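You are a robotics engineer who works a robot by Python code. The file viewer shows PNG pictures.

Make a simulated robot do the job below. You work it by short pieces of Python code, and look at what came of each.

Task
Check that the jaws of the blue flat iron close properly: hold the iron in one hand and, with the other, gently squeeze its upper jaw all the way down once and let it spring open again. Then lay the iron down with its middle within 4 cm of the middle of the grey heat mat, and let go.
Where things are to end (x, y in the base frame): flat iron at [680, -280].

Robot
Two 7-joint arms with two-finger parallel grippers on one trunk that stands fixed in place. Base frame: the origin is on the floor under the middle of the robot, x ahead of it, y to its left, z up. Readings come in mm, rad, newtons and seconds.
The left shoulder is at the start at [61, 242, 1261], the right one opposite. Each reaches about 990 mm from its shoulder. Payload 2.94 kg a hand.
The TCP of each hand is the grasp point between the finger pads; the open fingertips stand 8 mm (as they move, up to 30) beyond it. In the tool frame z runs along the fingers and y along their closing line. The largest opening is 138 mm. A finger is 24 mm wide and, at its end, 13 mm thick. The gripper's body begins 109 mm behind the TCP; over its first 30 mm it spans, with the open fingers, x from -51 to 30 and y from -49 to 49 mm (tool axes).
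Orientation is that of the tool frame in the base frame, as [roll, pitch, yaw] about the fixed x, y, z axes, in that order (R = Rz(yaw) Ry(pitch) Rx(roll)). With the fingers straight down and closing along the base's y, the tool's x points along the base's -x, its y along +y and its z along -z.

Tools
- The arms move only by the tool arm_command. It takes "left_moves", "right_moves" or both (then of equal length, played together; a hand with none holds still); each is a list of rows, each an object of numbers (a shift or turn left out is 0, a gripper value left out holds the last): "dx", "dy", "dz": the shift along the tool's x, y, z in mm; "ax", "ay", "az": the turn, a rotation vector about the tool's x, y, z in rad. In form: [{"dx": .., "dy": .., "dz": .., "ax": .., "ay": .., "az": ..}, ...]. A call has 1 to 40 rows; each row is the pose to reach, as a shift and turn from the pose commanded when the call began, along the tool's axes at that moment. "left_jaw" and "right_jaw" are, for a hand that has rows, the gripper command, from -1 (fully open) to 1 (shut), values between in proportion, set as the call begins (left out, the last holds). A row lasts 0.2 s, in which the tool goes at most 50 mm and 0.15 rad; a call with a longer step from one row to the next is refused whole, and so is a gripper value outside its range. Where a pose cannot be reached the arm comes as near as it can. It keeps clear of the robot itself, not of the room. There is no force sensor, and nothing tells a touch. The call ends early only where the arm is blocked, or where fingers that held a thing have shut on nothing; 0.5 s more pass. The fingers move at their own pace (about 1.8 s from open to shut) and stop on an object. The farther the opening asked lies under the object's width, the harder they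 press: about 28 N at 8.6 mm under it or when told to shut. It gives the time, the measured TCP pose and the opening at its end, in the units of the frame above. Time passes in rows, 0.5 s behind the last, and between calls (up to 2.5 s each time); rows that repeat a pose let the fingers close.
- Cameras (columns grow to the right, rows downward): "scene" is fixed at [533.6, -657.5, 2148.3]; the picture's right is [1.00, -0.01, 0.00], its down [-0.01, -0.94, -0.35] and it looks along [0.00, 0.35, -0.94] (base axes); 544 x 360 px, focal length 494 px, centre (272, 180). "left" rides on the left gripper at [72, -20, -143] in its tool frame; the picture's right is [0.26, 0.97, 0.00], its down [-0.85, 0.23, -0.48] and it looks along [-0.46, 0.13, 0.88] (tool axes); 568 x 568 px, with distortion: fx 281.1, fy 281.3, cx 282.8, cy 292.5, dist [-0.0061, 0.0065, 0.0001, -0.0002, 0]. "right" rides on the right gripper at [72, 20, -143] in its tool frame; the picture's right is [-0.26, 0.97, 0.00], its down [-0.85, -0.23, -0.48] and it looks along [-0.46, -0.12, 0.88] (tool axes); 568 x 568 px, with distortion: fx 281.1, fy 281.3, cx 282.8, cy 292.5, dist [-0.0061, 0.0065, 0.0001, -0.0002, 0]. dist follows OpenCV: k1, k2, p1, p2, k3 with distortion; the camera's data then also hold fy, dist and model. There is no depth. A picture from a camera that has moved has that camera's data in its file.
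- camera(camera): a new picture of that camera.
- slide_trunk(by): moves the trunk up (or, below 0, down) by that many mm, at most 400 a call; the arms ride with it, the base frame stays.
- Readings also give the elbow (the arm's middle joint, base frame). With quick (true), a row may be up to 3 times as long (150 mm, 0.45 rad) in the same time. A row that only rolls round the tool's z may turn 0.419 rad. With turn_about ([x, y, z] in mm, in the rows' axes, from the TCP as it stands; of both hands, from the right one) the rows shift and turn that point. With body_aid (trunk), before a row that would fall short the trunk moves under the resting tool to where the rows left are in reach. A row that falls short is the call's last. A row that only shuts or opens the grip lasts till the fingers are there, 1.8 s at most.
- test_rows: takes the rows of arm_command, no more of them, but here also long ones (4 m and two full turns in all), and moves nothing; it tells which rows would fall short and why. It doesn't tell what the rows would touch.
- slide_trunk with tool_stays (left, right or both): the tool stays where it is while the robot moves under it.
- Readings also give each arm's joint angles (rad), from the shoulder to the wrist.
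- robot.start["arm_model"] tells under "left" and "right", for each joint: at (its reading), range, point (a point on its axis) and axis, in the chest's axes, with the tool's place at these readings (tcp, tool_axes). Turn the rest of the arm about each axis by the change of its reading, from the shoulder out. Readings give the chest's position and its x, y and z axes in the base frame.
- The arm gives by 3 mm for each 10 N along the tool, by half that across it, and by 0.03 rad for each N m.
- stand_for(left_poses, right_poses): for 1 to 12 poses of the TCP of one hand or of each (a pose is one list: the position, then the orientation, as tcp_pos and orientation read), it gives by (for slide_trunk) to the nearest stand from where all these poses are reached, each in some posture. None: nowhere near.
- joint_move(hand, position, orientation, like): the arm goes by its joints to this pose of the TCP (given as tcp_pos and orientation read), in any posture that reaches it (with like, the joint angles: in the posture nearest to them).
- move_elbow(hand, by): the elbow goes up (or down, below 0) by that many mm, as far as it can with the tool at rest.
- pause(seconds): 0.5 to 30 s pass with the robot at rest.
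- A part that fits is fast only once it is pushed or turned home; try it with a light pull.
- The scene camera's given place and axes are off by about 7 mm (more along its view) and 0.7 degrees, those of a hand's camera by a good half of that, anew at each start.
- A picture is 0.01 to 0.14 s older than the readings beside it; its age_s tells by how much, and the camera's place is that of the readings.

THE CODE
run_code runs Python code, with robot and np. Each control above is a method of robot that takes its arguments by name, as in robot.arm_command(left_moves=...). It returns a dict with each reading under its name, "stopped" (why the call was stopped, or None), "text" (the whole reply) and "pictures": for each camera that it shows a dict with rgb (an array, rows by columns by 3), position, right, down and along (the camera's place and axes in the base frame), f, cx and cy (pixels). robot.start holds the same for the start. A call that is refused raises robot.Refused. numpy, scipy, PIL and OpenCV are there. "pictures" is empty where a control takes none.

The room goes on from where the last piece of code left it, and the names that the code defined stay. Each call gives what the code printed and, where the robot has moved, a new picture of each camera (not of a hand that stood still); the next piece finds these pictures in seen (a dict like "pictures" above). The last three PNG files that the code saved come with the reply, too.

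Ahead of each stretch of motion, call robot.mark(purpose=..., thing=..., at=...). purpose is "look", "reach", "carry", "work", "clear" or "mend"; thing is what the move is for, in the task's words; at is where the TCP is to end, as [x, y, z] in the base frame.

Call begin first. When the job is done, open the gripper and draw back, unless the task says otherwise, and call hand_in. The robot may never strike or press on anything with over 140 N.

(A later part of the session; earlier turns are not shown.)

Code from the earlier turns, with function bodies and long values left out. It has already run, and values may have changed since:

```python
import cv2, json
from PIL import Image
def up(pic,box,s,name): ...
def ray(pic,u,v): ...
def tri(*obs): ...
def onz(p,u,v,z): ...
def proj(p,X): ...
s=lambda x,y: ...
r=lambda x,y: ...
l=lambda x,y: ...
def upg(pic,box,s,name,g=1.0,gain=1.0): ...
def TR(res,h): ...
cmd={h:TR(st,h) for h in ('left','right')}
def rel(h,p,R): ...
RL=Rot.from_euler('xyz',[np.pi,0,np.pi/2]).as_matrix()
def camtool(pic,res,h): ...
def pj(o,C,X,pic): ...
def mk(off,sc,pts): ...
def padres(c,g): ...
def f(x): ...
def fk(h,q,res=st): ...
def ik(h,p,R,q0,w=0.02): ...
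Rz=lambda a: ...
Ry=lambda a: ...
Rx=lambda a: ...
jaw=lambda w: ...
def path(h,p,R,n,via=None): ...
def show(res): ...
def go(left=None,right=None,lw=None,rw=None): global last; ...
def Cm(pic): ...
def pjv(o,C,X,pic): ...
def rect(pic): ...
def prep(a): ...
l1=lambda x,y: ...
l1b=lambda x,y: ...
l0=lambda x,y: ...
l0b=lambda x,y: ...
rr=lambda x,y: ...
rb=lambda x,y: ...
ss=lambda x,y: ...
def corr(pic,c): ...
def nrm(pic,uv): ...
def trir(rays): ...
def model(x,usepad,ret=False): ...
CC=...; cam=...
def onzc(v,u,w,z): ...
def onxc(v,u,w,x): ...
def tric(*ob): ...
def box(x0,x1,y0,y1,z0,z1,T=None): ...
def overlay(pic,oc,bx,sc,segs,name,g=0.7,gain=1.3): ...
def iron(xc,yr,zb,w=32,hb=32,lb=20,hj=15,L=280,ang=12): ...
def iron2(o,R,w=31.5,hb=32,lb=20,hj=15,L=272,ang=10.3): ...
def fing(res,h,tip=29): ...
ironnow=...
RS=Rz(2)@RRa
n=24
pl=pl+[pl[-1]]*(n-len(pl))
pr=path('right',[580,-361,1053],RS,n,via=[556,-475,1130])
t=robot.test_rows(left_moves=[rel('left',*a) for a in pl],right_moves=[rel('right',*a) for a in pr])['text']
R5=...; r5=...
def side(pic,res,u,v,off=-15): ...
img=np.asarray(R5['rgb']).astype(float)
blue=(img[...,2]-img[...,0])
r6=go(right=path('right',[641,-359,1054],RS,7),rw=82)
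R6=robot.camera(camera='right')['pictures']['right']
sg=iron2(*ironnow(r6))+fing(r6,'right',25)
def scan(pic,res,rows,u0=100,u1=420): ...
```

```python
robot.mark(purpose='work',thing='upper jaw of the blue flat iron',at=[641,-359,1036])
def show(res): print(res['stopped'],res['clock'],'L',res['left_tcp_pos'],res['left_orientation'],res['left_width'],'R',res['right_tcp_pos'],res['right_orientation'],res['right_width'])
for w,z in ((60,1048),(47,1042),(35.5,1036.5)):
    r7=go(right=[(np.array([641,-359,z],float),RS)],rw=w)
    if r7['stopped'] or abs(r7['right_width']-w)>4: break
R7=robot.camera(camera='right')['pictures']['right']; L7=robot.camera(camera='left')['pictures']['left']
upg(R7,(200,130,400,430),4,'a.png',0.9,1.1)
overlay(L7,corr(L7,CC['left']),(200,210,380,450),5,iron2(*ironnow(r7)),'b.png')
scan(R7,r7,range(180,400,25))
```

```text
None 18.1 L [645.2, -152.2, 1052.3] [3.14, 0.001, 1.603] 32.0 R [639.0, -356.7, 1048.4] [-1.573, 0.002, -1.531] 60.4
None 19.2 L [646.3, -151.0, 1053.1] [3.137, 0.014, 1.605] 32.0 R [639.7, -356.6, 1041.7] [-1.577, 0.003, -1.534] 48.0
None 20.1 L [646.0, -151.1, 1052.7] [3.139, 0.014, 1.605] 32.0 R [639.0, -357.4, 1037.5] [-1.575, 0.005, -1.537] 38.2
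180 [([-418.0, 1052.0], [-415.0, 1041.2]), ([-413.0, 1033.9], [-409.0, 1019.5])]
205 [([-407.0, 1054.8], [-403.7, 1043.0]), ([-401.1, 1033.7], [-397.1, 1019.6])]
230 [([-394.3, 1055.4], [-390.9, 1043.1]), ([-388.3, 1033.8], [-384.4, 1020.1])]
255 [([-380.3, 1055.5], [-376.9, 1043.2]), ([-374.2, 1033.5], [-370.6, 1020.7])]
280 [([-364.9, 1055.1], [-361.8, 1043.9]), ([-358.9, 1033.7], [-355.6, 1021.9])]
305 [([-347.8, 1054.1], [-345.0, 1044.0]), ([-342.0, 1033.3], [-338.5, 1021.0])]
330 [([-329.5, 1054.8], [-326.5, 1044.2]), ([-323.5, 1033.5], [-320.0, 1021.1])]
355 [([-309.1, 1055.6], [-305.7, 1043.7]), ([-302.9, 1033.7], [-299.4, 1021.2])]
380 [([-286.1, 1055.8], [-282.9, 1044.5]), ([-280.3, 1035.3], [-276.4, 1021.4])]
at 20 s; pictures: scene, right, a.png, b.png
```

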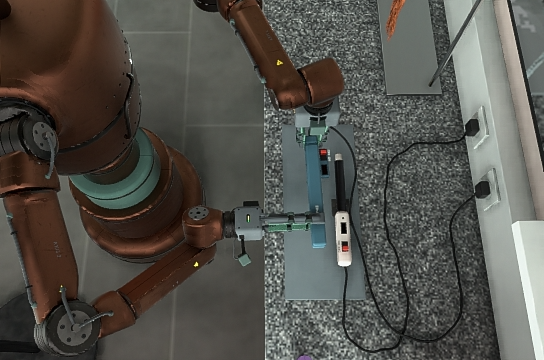

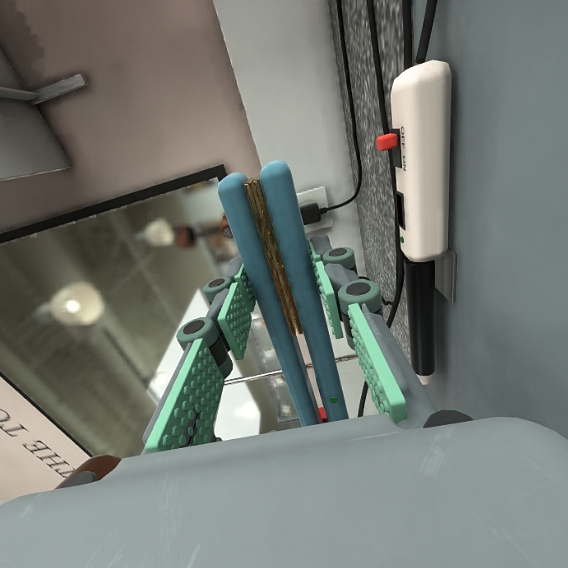

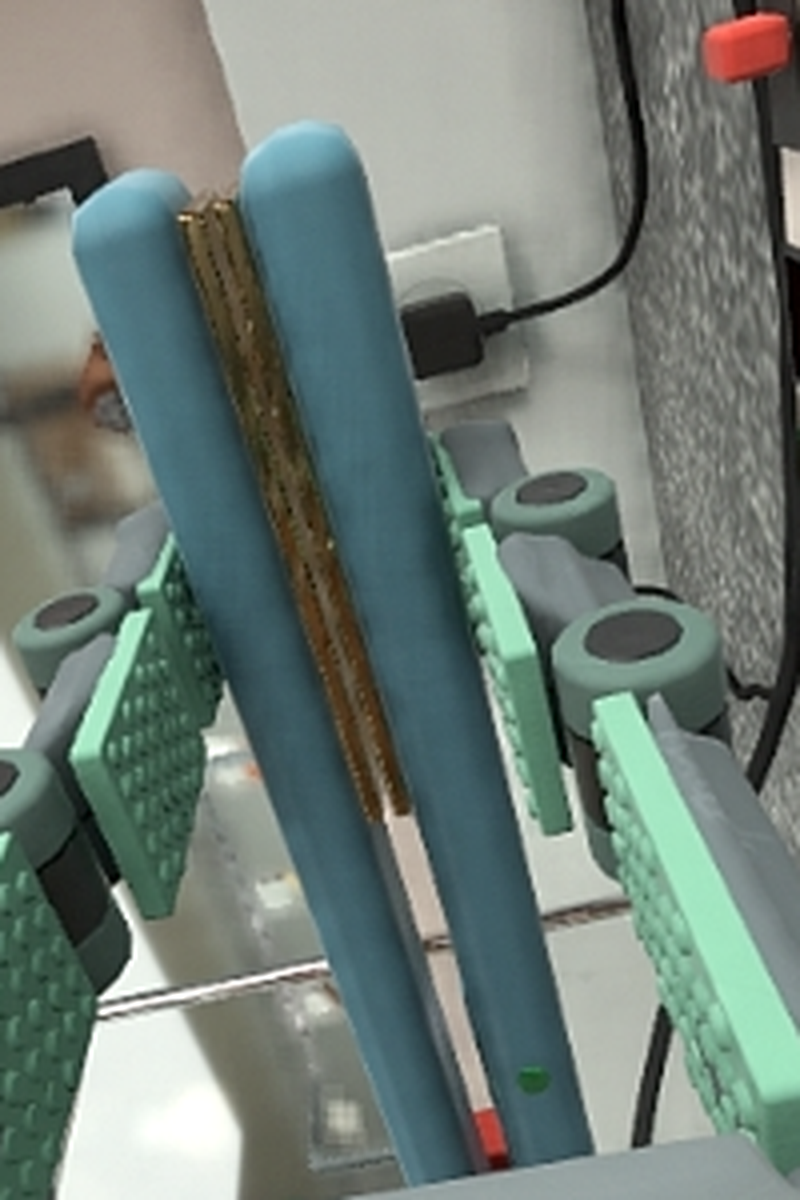

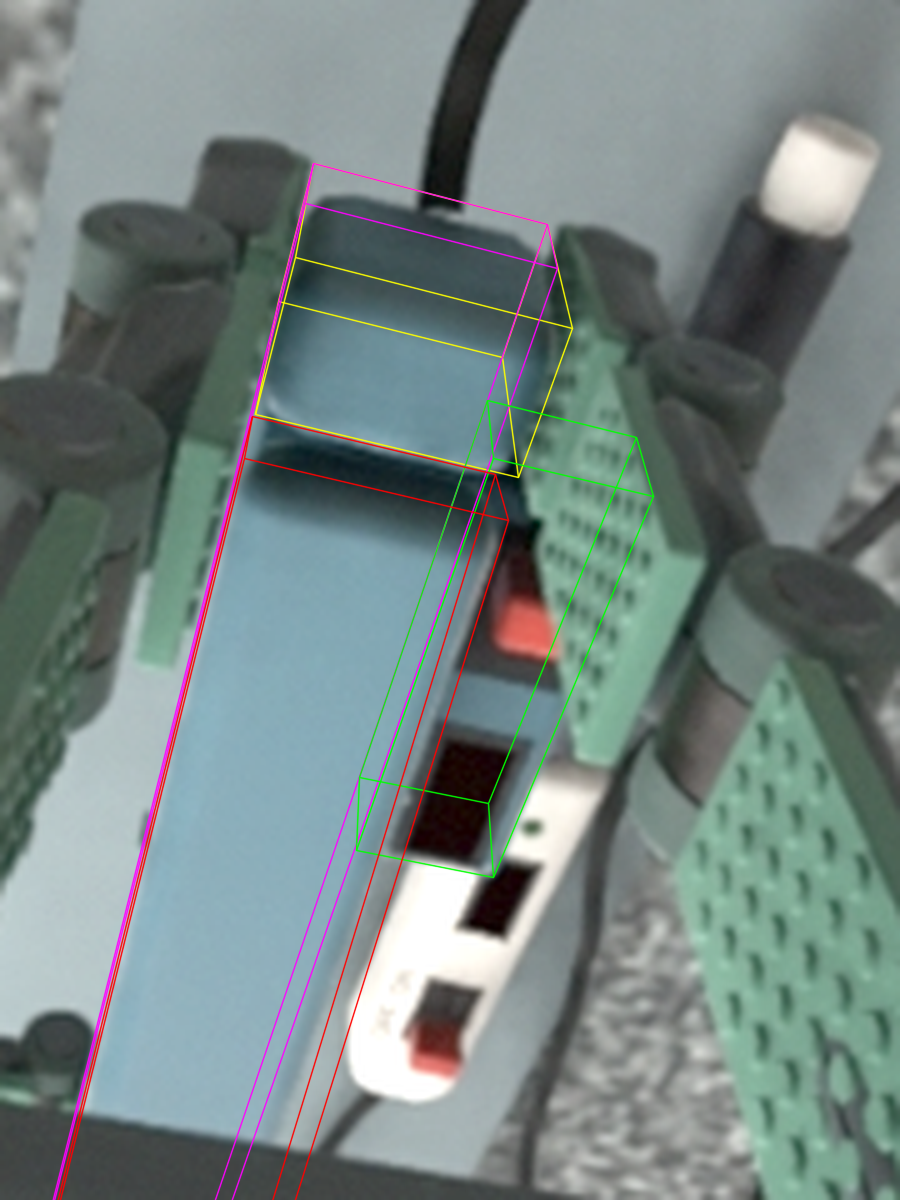

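```python
r8=go(right=[cmd['right']],rw=32.4)
R8=robot.camera(camera='right')['pictures']['right']
a=np.hstack([np.asarray(R7['rgb'])[155:350,210:330],np.asarray(R8['rgb'])[155:350,210:330]]).astype(np.uint8)
Image.fromarray(a).resize((a.shape[1]*6,a.shape[0]*6),Image.LANCZOS).save('a.png')
scan(R8,r8,range(205,400,25))
```

```text
None 20.7 L [646.1, -151.2, 1052.8] [3.138, 0.013, 1.607] 32.0 R [639.5, -357.5, 1037.2] [-1.574, 0.007, -1.532] 38.2
205 [([-406.8, 1055.3], [-403.4, 1043.1]), ([-400.7, 1033.7], [-396.8, 1019.6])]
230 [([-394.0, 1055.5], [-390.5, 1043.2]), ([-387.9, 1033.9], [-384.0, 1020.2])]
255 [([-380.0, 1055.7], [-376.5, 1043.4]), ([-373.9, 1034.2], [-370.0, 1020.3])]
280 [([-364.5, 1055.3], [-361.3, 1044.1]), ([-358.4, 1033.9], [-354.9, 1021.5])]
305 [([-347.4, 1054.4], [-344.5, 1044.2]), ([-341.6, 1034.1], [-337.9, 1021.1])]
330 [([-328.9, 1055.1], [-325.8, 1044.4]), ([-322.8, 1033.8], [-319.1, 1020.7])]
355 [([-308.4, 1055.9], [-305.0, 1044.0]), ([-302.3, 1034.6], [-298.3, 1020.8])]
380 [([-285.3, 1056.2], [-281.8, 1044.3]), ([-279.4, 1035.6], [-275.3, 1021.7])]
at 21 s; pictures: scene, a.png
```

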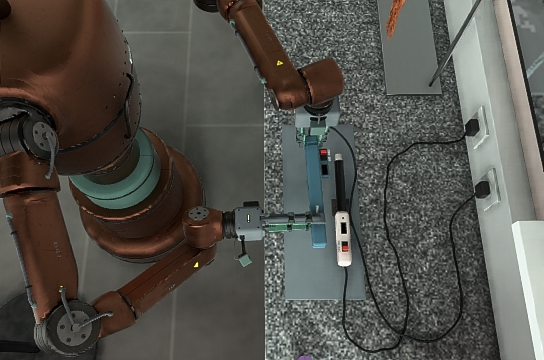

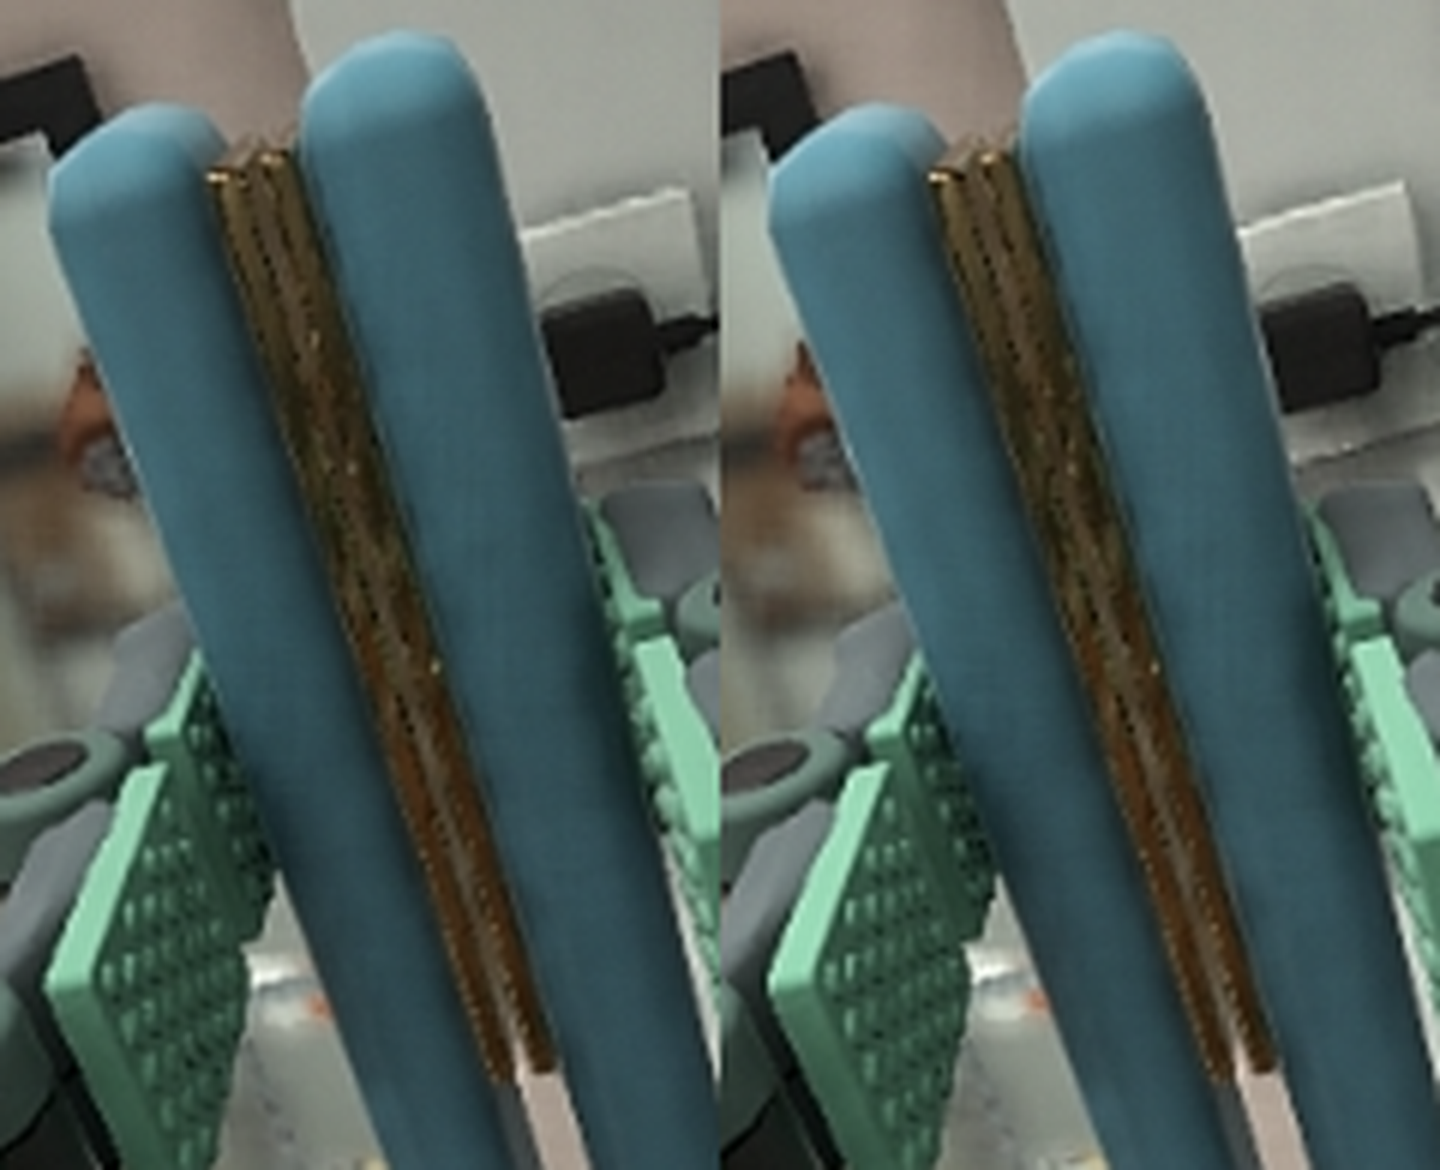

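```python
pics=[robot.camera(camera='right')['pictures']['right'] for _ in range(4)]
R9=dict(pics[-1]); R9['rgb']=np.mean([np.asarray(p['rgb']).astype(float) for p in pics],0)
def siderect(pic,res,off=-14):
    O,R=ironnow(res); sv=np.arange(285,60,-0.18); zv=np.arange(48,-10,-0.12)
    Sg,Zg=np.meshgrid(sv,zv); X=O+np.stack([np.full_like(Sg,off),-Sg,Zg],-1)@R.T
    uv=pjv(*corr(pic,CC['right']),X,pic).astype(np.float32)-0.5
    return cv2.remap(np.asarray(pic['rgb']).astype(np.float32),uv[...,0],uv[...,1],cv2.INTER_CUBIC),sv,zv
im,sv,zv=siderect(R9,r8)
Image.fromarray(np.clip(im*1.5,0,255).astype(np.uint8)).save('a.png')
for s_ in (260,250,240,230,190,180,160,145,130,115,100,90):
    i=np.argmin(abs(sv-s_)); col=im[:,i-15:i+15].mean(1); b=(col[:,2]-col[:,0])/(col.sum(1))
    m=(b>0.06)&(col[:,2]>col[:,1]-3); e=np.where(np.diff(m.astype(int))!=0)[0]
    print(s_,zv[e].round(1))
```

```text
260 [33.1 20.4 12.  -2.8]
250 [33.5 20.6 12.2 -2.5]
240 [33.7 20.9 12.5 -2.3]
230 [34.1 21.2 12.7 -2.3]
190 [34.3 22.3 13.6 -1.1]
180 [34.9 22.4 13.7 -0.8]
160 [35.6 22.  14.  -0.4]
145 [35.9 21.  14.5  0. ]
130 [36.6 22.9 15.7  0.4]
115 [37.  22.9 16.  10.8  5.5  0.7]
100 [37.4 24.2 15.7  1.1]
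90 [37.1 25.  16.3  1.4]
at 21 s; pictures: a.png
```

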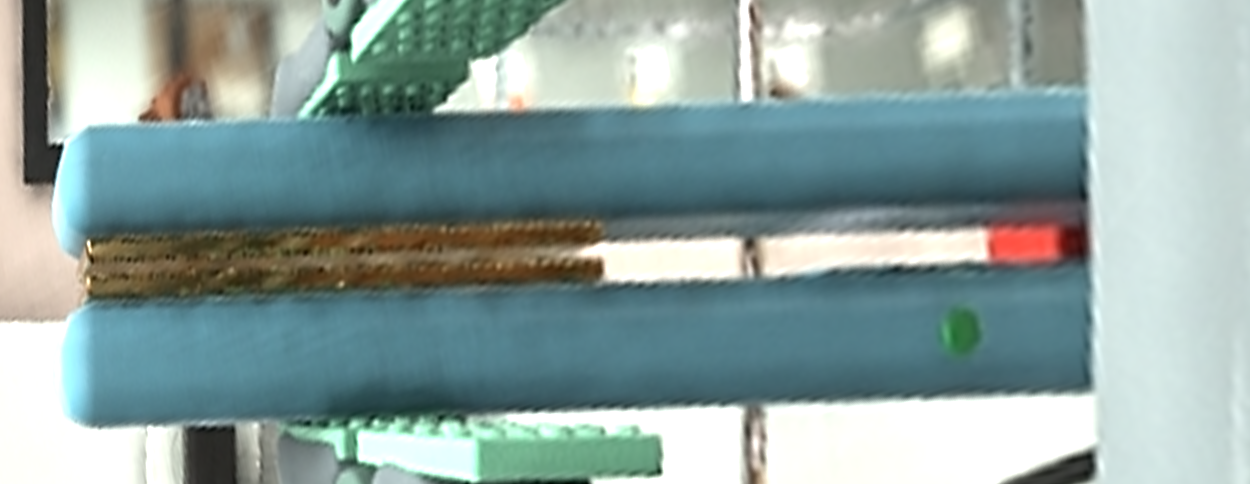

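```python
robot.mark(purpose='clear',thing='upper jaw of the blue flat iron',at=[570,-380,1060])
r9=go(right=[(np.array([641,-359,z],float),RS) for z in (1046,1052)],rw=92)
R10=robot.camera(camera='right')['pictures']['right']; L10=robot.camera(camera='left')['pictures']['left']
scan(R10,r9,range(180,400,25))
overlay(R10,corr(R10,CC['right']),(80,100,460,450),3,iron2(*ironnow(r9))+fing(r9,'right',24),'a.png',0.9,1.1)
upg(L10,(150,30,568,480),2,'b.png',0.8,1.2)
S10=robot.camera(camera='scene')['pictures']['scene']
upg(S10,(260,90,520,360),4,'c.png',0.9,1.1)
```

```text
None 21.8 L [645.3, -152.4, 1052.3] [3.139, -0.003, 1.603] 32.0 R [639.7, -357.7, 1053.0] [-1.572, 0.0, -1.534] 92.3
180 [([-408.0, 1030.7], [-404.3, 1016.9])]
205 [([-412.4, 1089.6], [-409.1, 1077.6]), ([-396.4, 1030.9], [-392.6, 1016.9])]
230 [([-399.6, 1089.0], [-396.2, 1076.4]), ([-383.8, 1031.0], [-380.1, 1017.5])]
255 [([-385.2, 1086.8], [-381.9, 1074.7]), ([-370.0, 1031.2], [-366.6, 1018.6])]
280 [([-369.6, 1084.9], [-366.1, 1072.2]), ([-355.1, 1032.0], [-351.3, 1018.2])]
305 [([-352.3, 1082.2], [-348.9, 1070.0]), ([-338.4, 1031.7], [-334.7, 1018.3])]
330 [([-333.3, 1079.9], [-329.8, 1067.0]), ([-320.2, 1032.5], [-316.5, 1019.0])]
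355 [([-312.0, 1076.7], [-308.1, 1062.5]), ([-300.2, 1034.0], [-296.3, 1019.8])]
380 [([-288.4, 1073.7], [-284.2, 1058.7]), ([-277.3, 1033.8], [-273.4, 1020.0])]
at 22 s; pictures: scene, right, a.png, b.png, c.png
```

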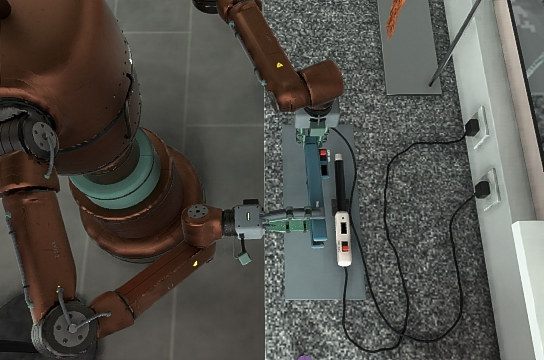

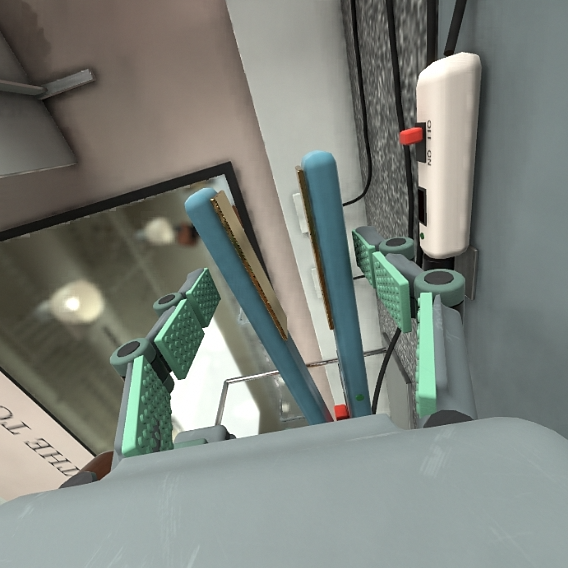

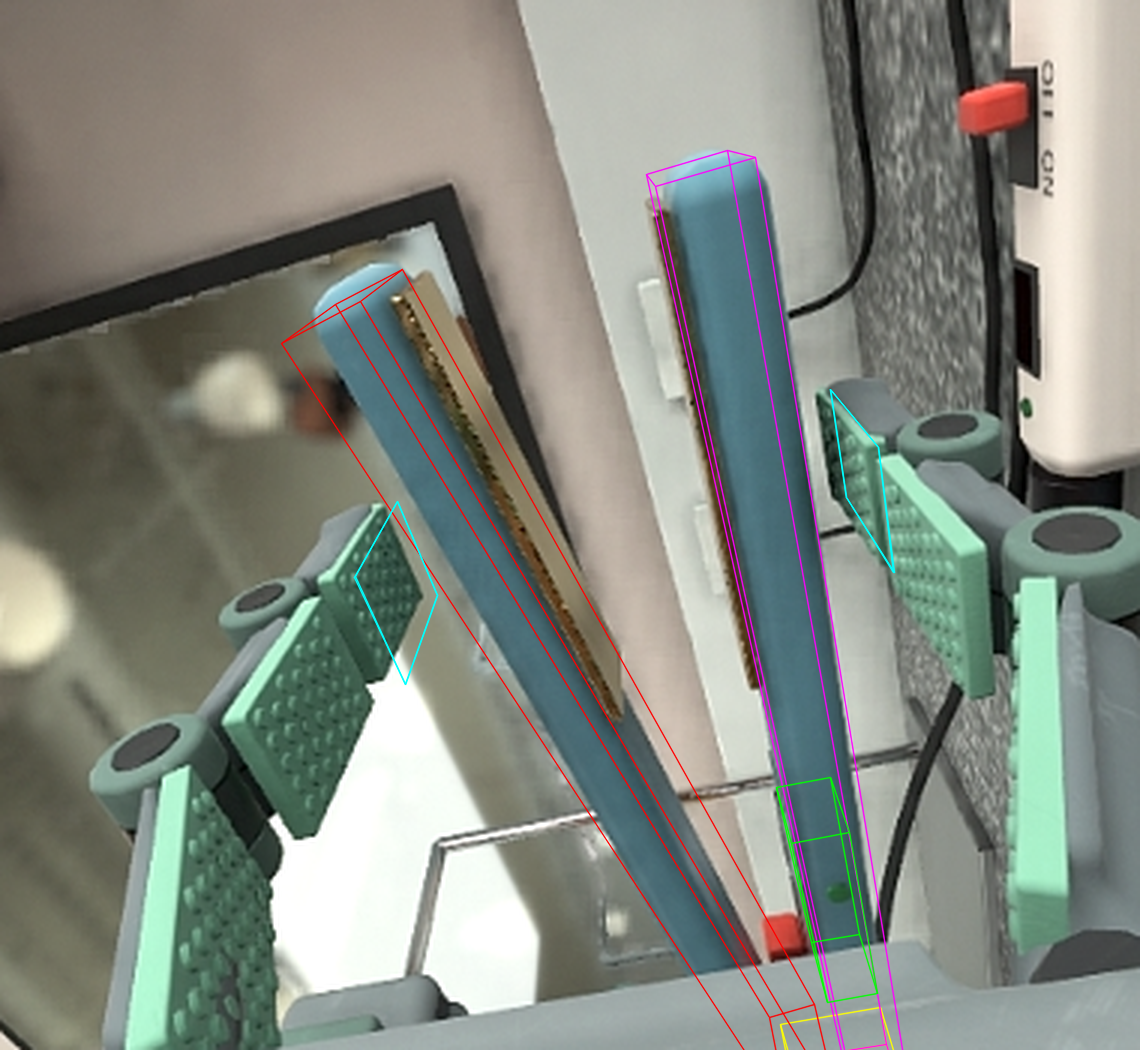

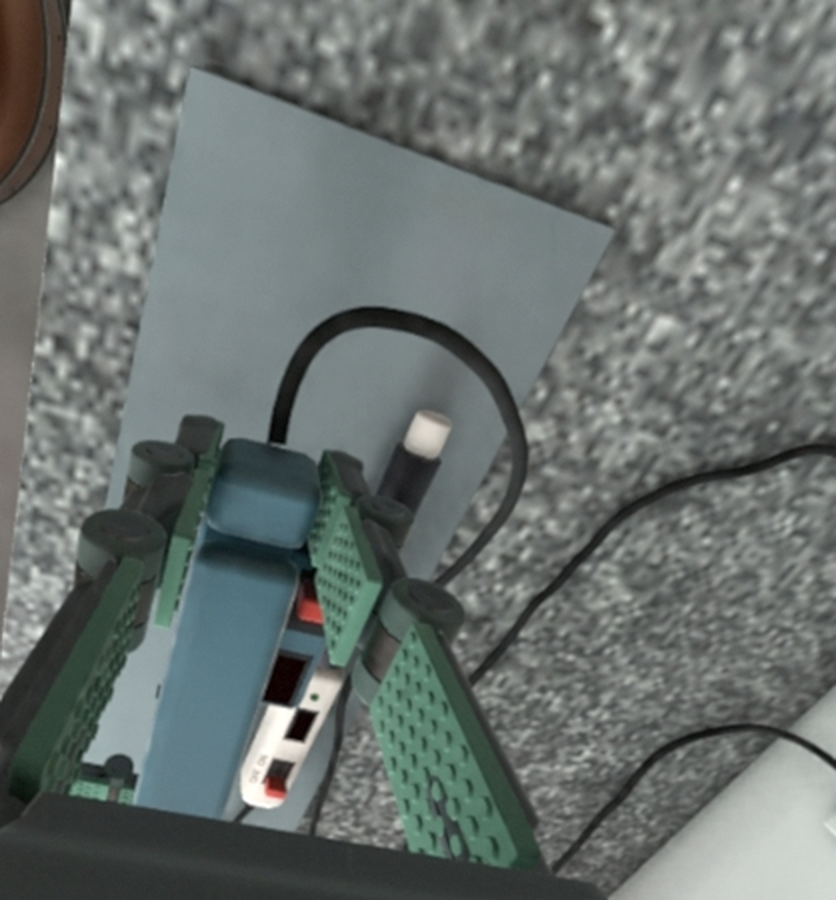

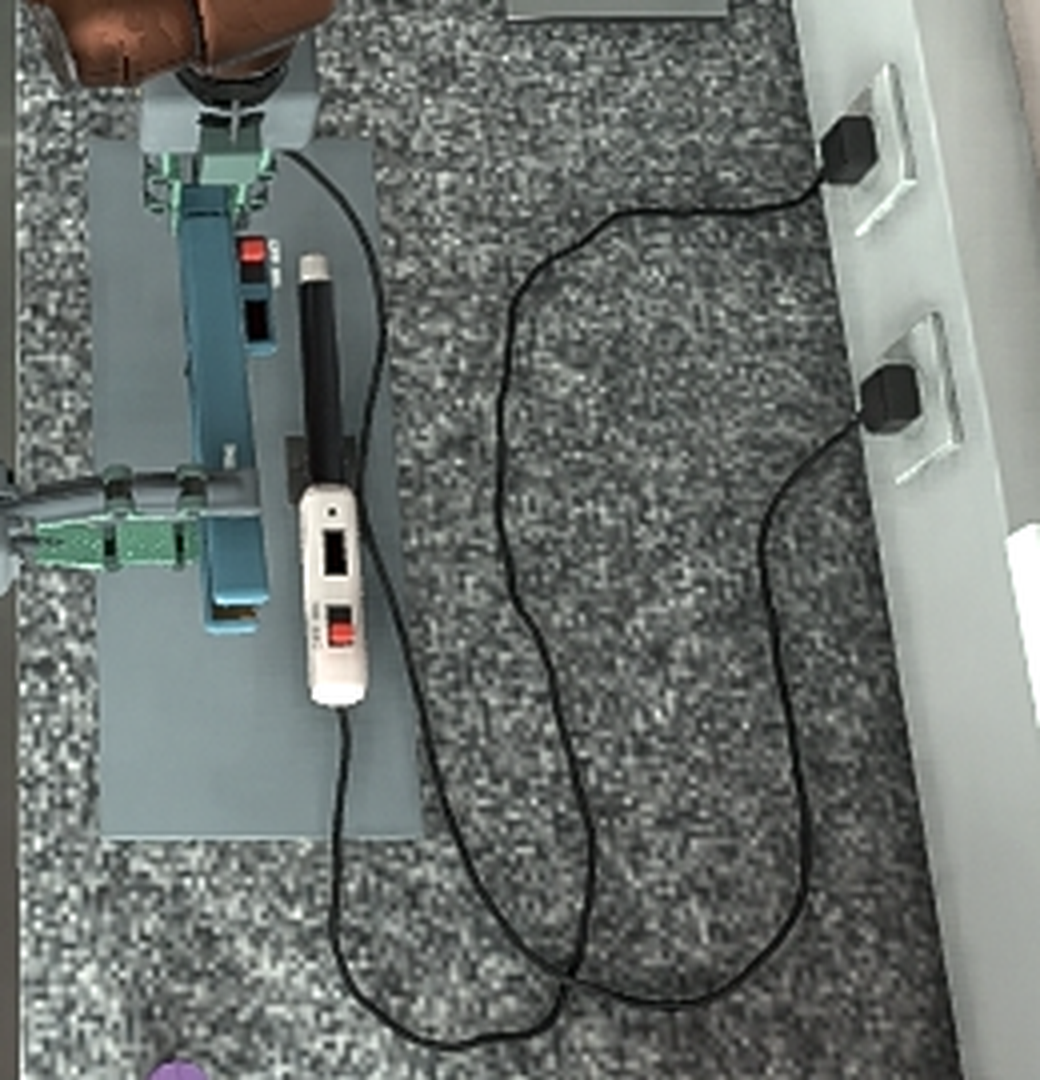

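```python
for nm,uv,z in (('stand',(287,437),906),('stand',(289,500),906),('barrel',(301,290),925),('barrel',(306,430),925),('handle',(302,500),925),('handle',(310,690),925)):
    print(nm,onzc('S',260+uv[0]/4,90+uv[1]/4,z))
RP=Rx(-1.15)@Rz(0.2)@RL
pr=path('right',[565,-366,1054],RS,7)
pl=path('left',[664,-152,938.3],RP,13,via=[666,-152,1010])
t1=robot.test_rows(right_moves=[rel('right',*a) for a in pr])['text']; t2=robot.test_rows(left_moves=[rel('left',*a) for a in pl])['text']; print(t1,t2)
if t1.startswith('every') and t2.startswith('every'):
    robot.mark(purpose='clear',thing='upper jaw of the blue flat iron',at=[565,-366,1054])
    r10=go(right=pr)
    if not r10['stopped'] and r10['right_tcp_pos'][0]<580:
        robot.mark(purpose='carry',thing='blue flat iron',at=[664,-152,938])
        r11=go(left=pl)
        R11=robot.camera(camera='right')['pictures']['right']; L11=robot.camera(camera='left')['pictures']['left']
        sg=iron2([664,-143.7,904],Rz(0))
        overlay(R11,corr(R11,CC['right']),(330,0,568,440),3,sg,'a.png',0.9,1.1)
        upg(L11,(150,130,450,480),3,'b.png',0.8,1.2)
```

```text
stand [ 707.663 -261.208  906.   ]
stand [ 706.728 -304.494  906.   ]
barrel [ 719.816 -164.063  925.   ]
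barrel [ 717.726 -262.688  925.   ]
handle [ 712.533 -310.079  925.   ]
handle [ 710.826 -432.916  925.   ]
every row is in reach every row is in reach
None 23.6 L [645.3, -152.4, 1052.6] [3.138, -0.001, 1.603] 32.0 R [562.4, -365.8, 1055.8] [-1.575, 0.0, -1.532] 92.3
None 26.8 L [663.2, -152.0, 938.9] [3.141, 0.022, 1.579] 32.0 R [562.9, -365.9, 1055.7] [-1.574, 0.001, -1.534] 92.3
at 27 s; pictures: scene, right, left, a.png, b.png
```

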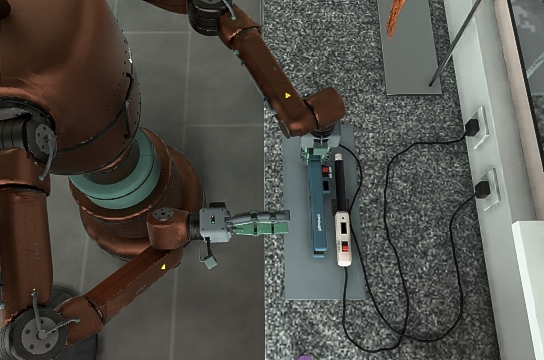

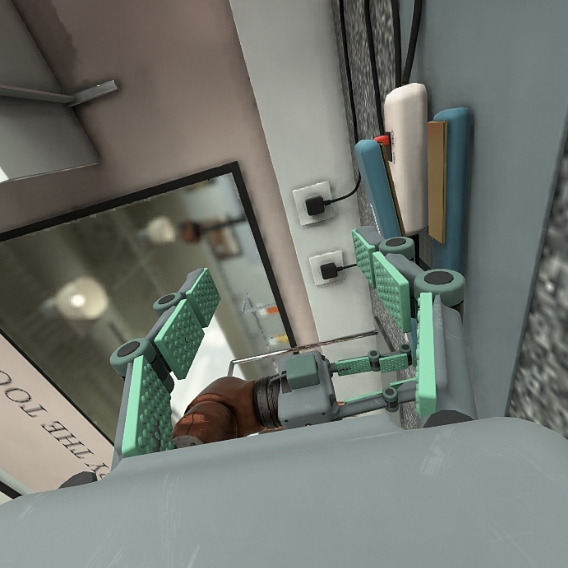

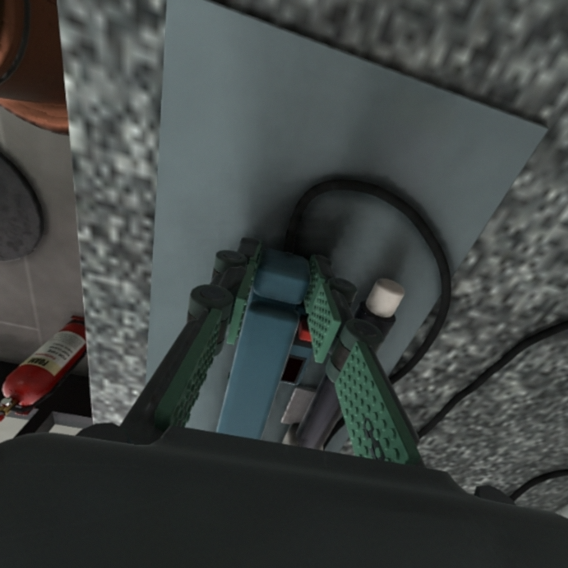

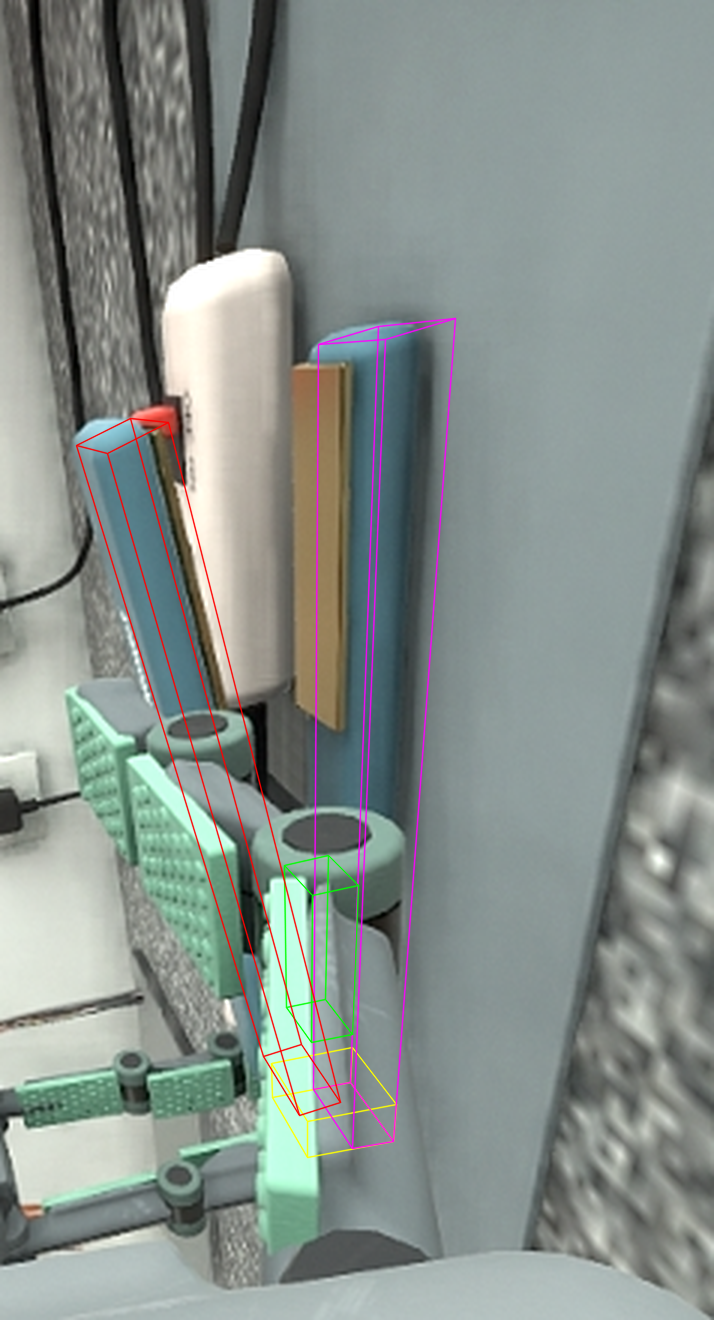

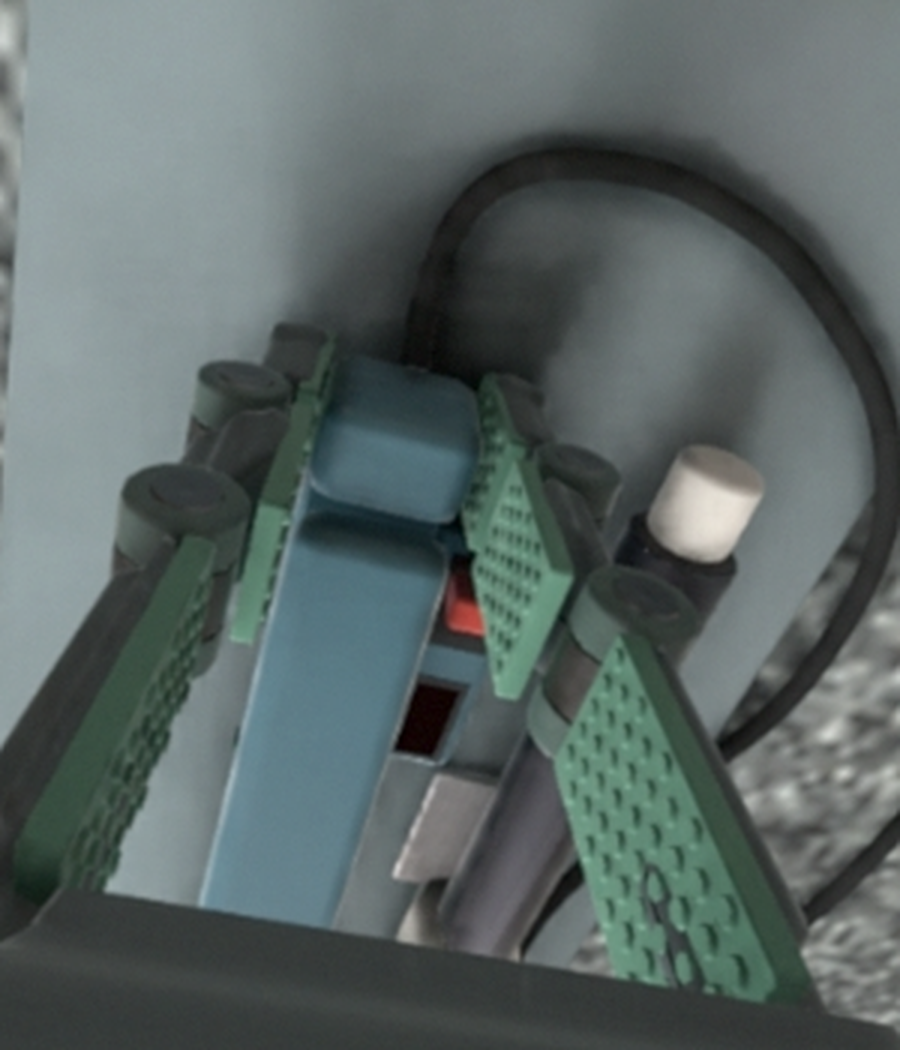

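```python
robot.mark(purpose='clear',thing='blue flat iron',at=[655,-115,1080])
r12=go(left=[(np.array([664,-152,937.3]),RP)]*2,lw=47)
if r12['left_width']>42:
    r13=go(left=path('left',[655,-115,1080],RL,10,via=[664,-150,1030]))
S13=robot.camera(camera='scene')['pictures']['scene']; L13=robot.camera(camera='left')['pictures']['left']; R13=robot.camera(camera='right')['pictures']['right']
sg=iron2([664,-143.7,904],Rz(0.4))
overlay(S13,cam['S'],(260,100,420,360),5,sg,'a.png',1,1)
upg(L13,(200,180,420,450),4,'b.png',0.8,1.2)
upg(R13,(330,40,520,300),4,'c.png',1,1)
```

```text
None 27.5 L [663.2, -152.5, 938.7] [-3.141, 0.02, 1.579] 46.8 R [562.6, -365.6, 1055.7] [-1.574, 0.001, -1.534] 92.3
None 30.2 L [653.8, -114.8, 1080.1] [3.14, -0.001, 1.572] 46.8 R [562.5, -365.7, 1055.9] [-1.574, 0.001, -1.534] 92.3
at 30 s; pictures: scene, left, a.png, b.png, c.png
```

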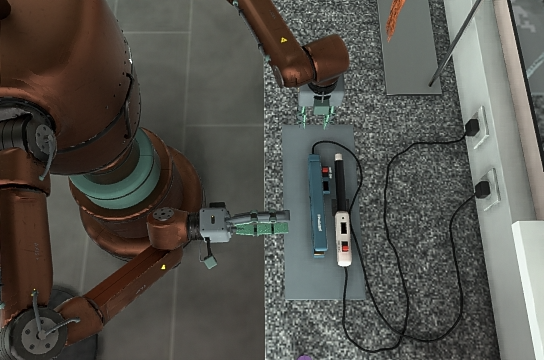

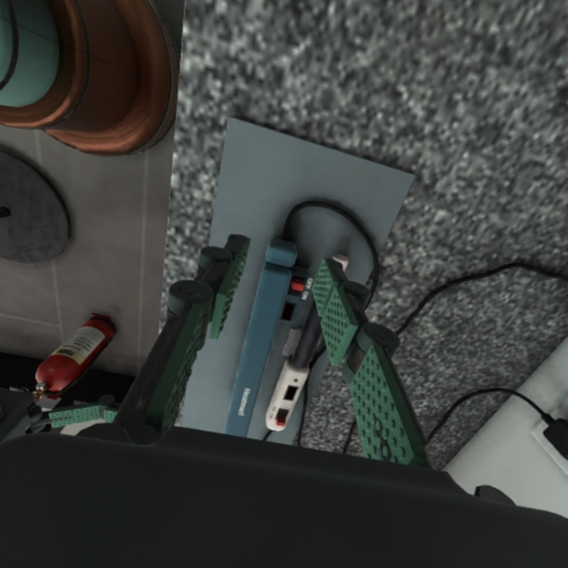

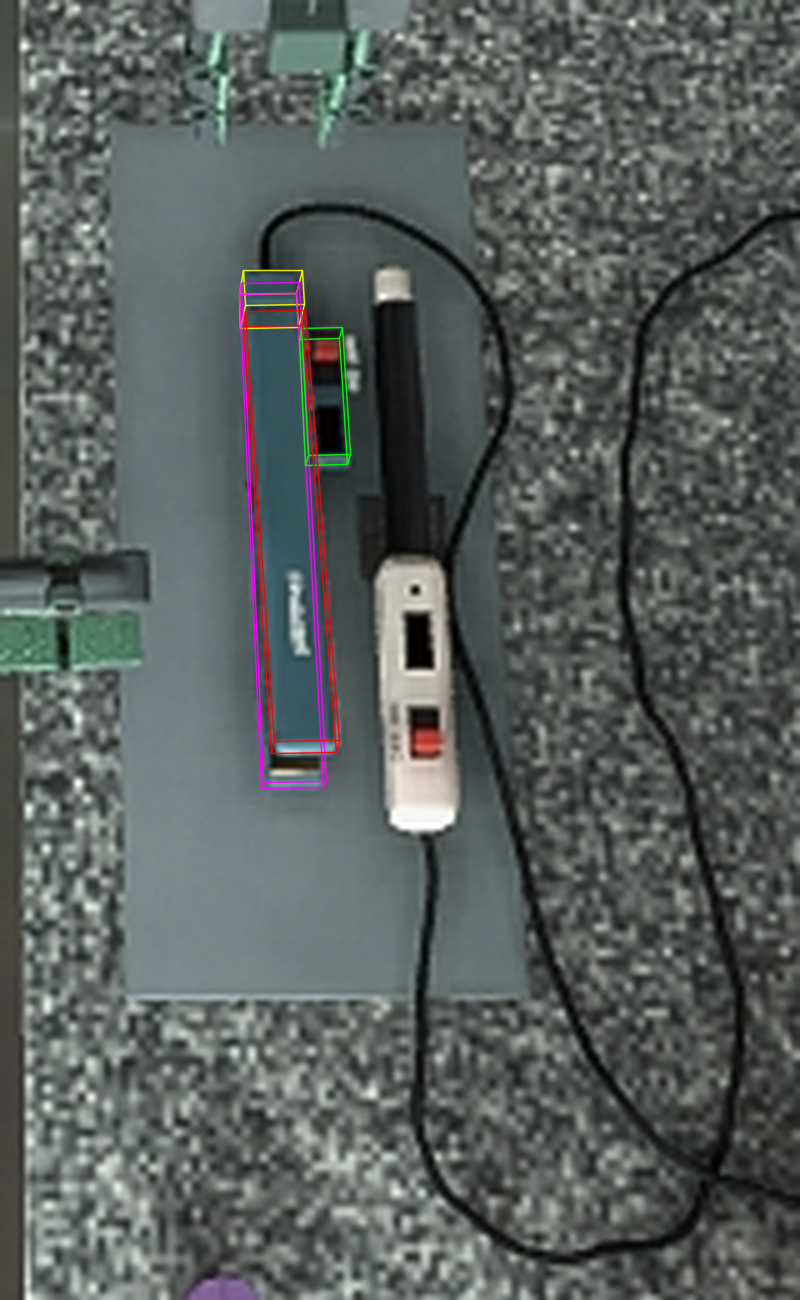

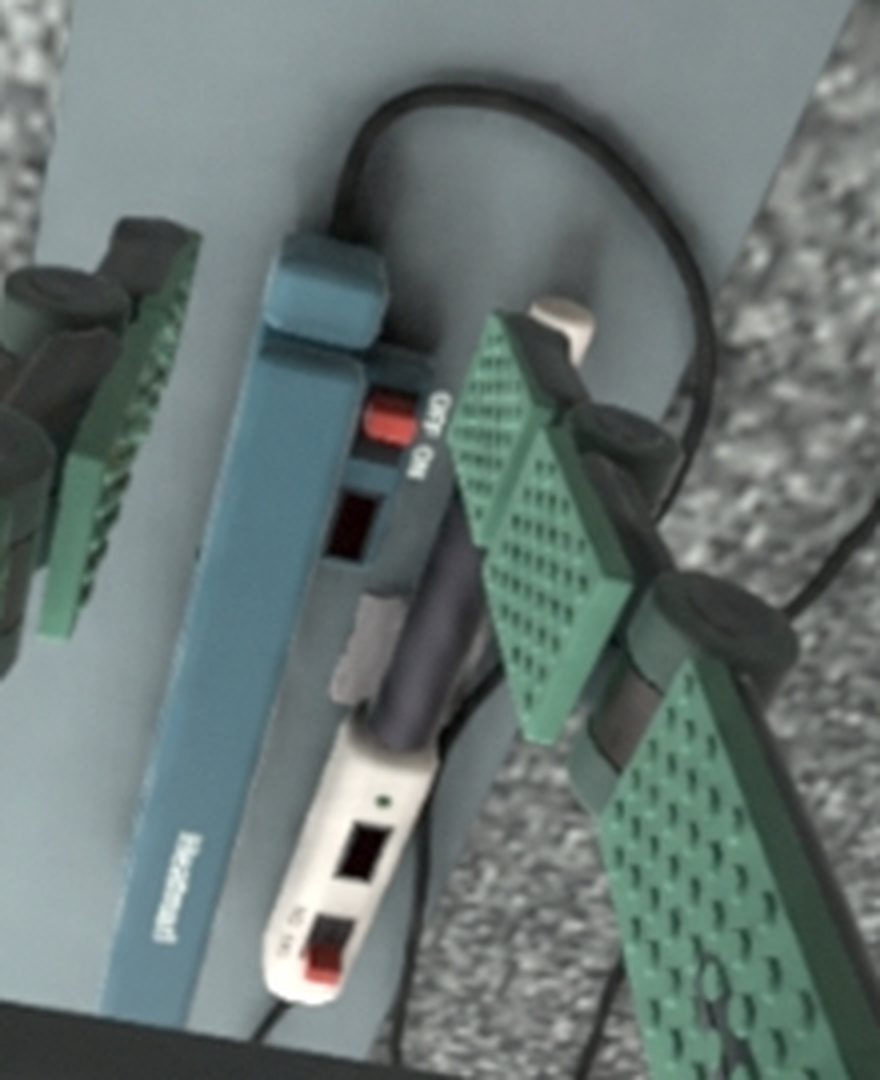

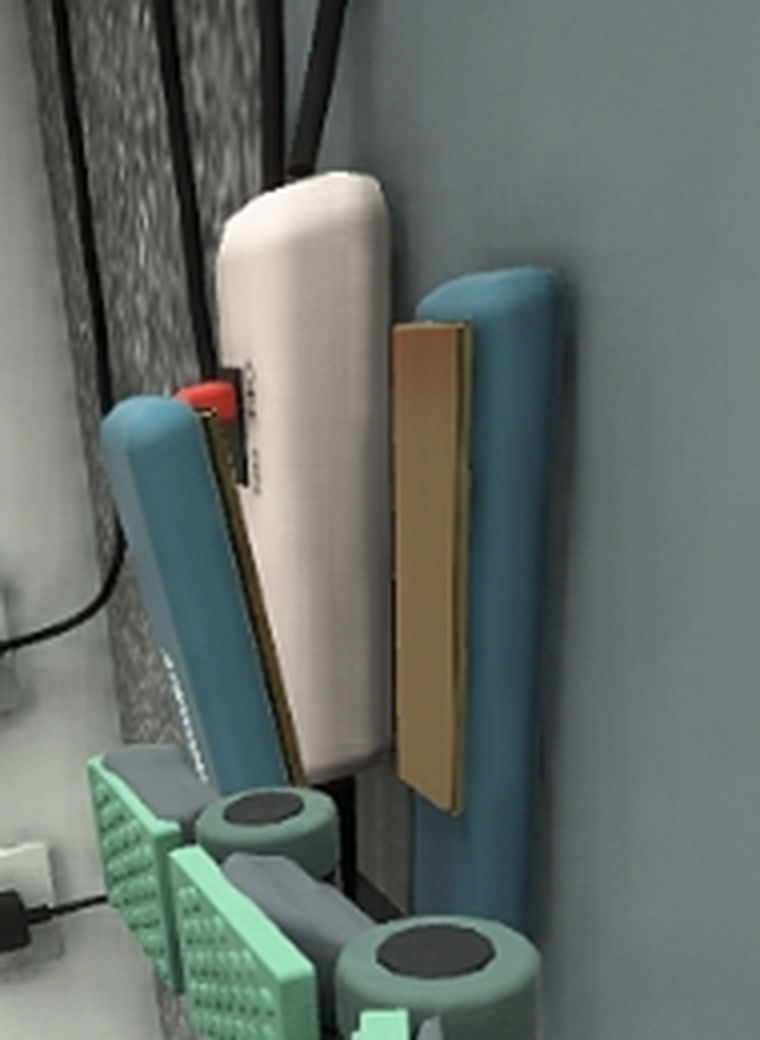

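Request:
hand_in()

```text
Handed in.
```

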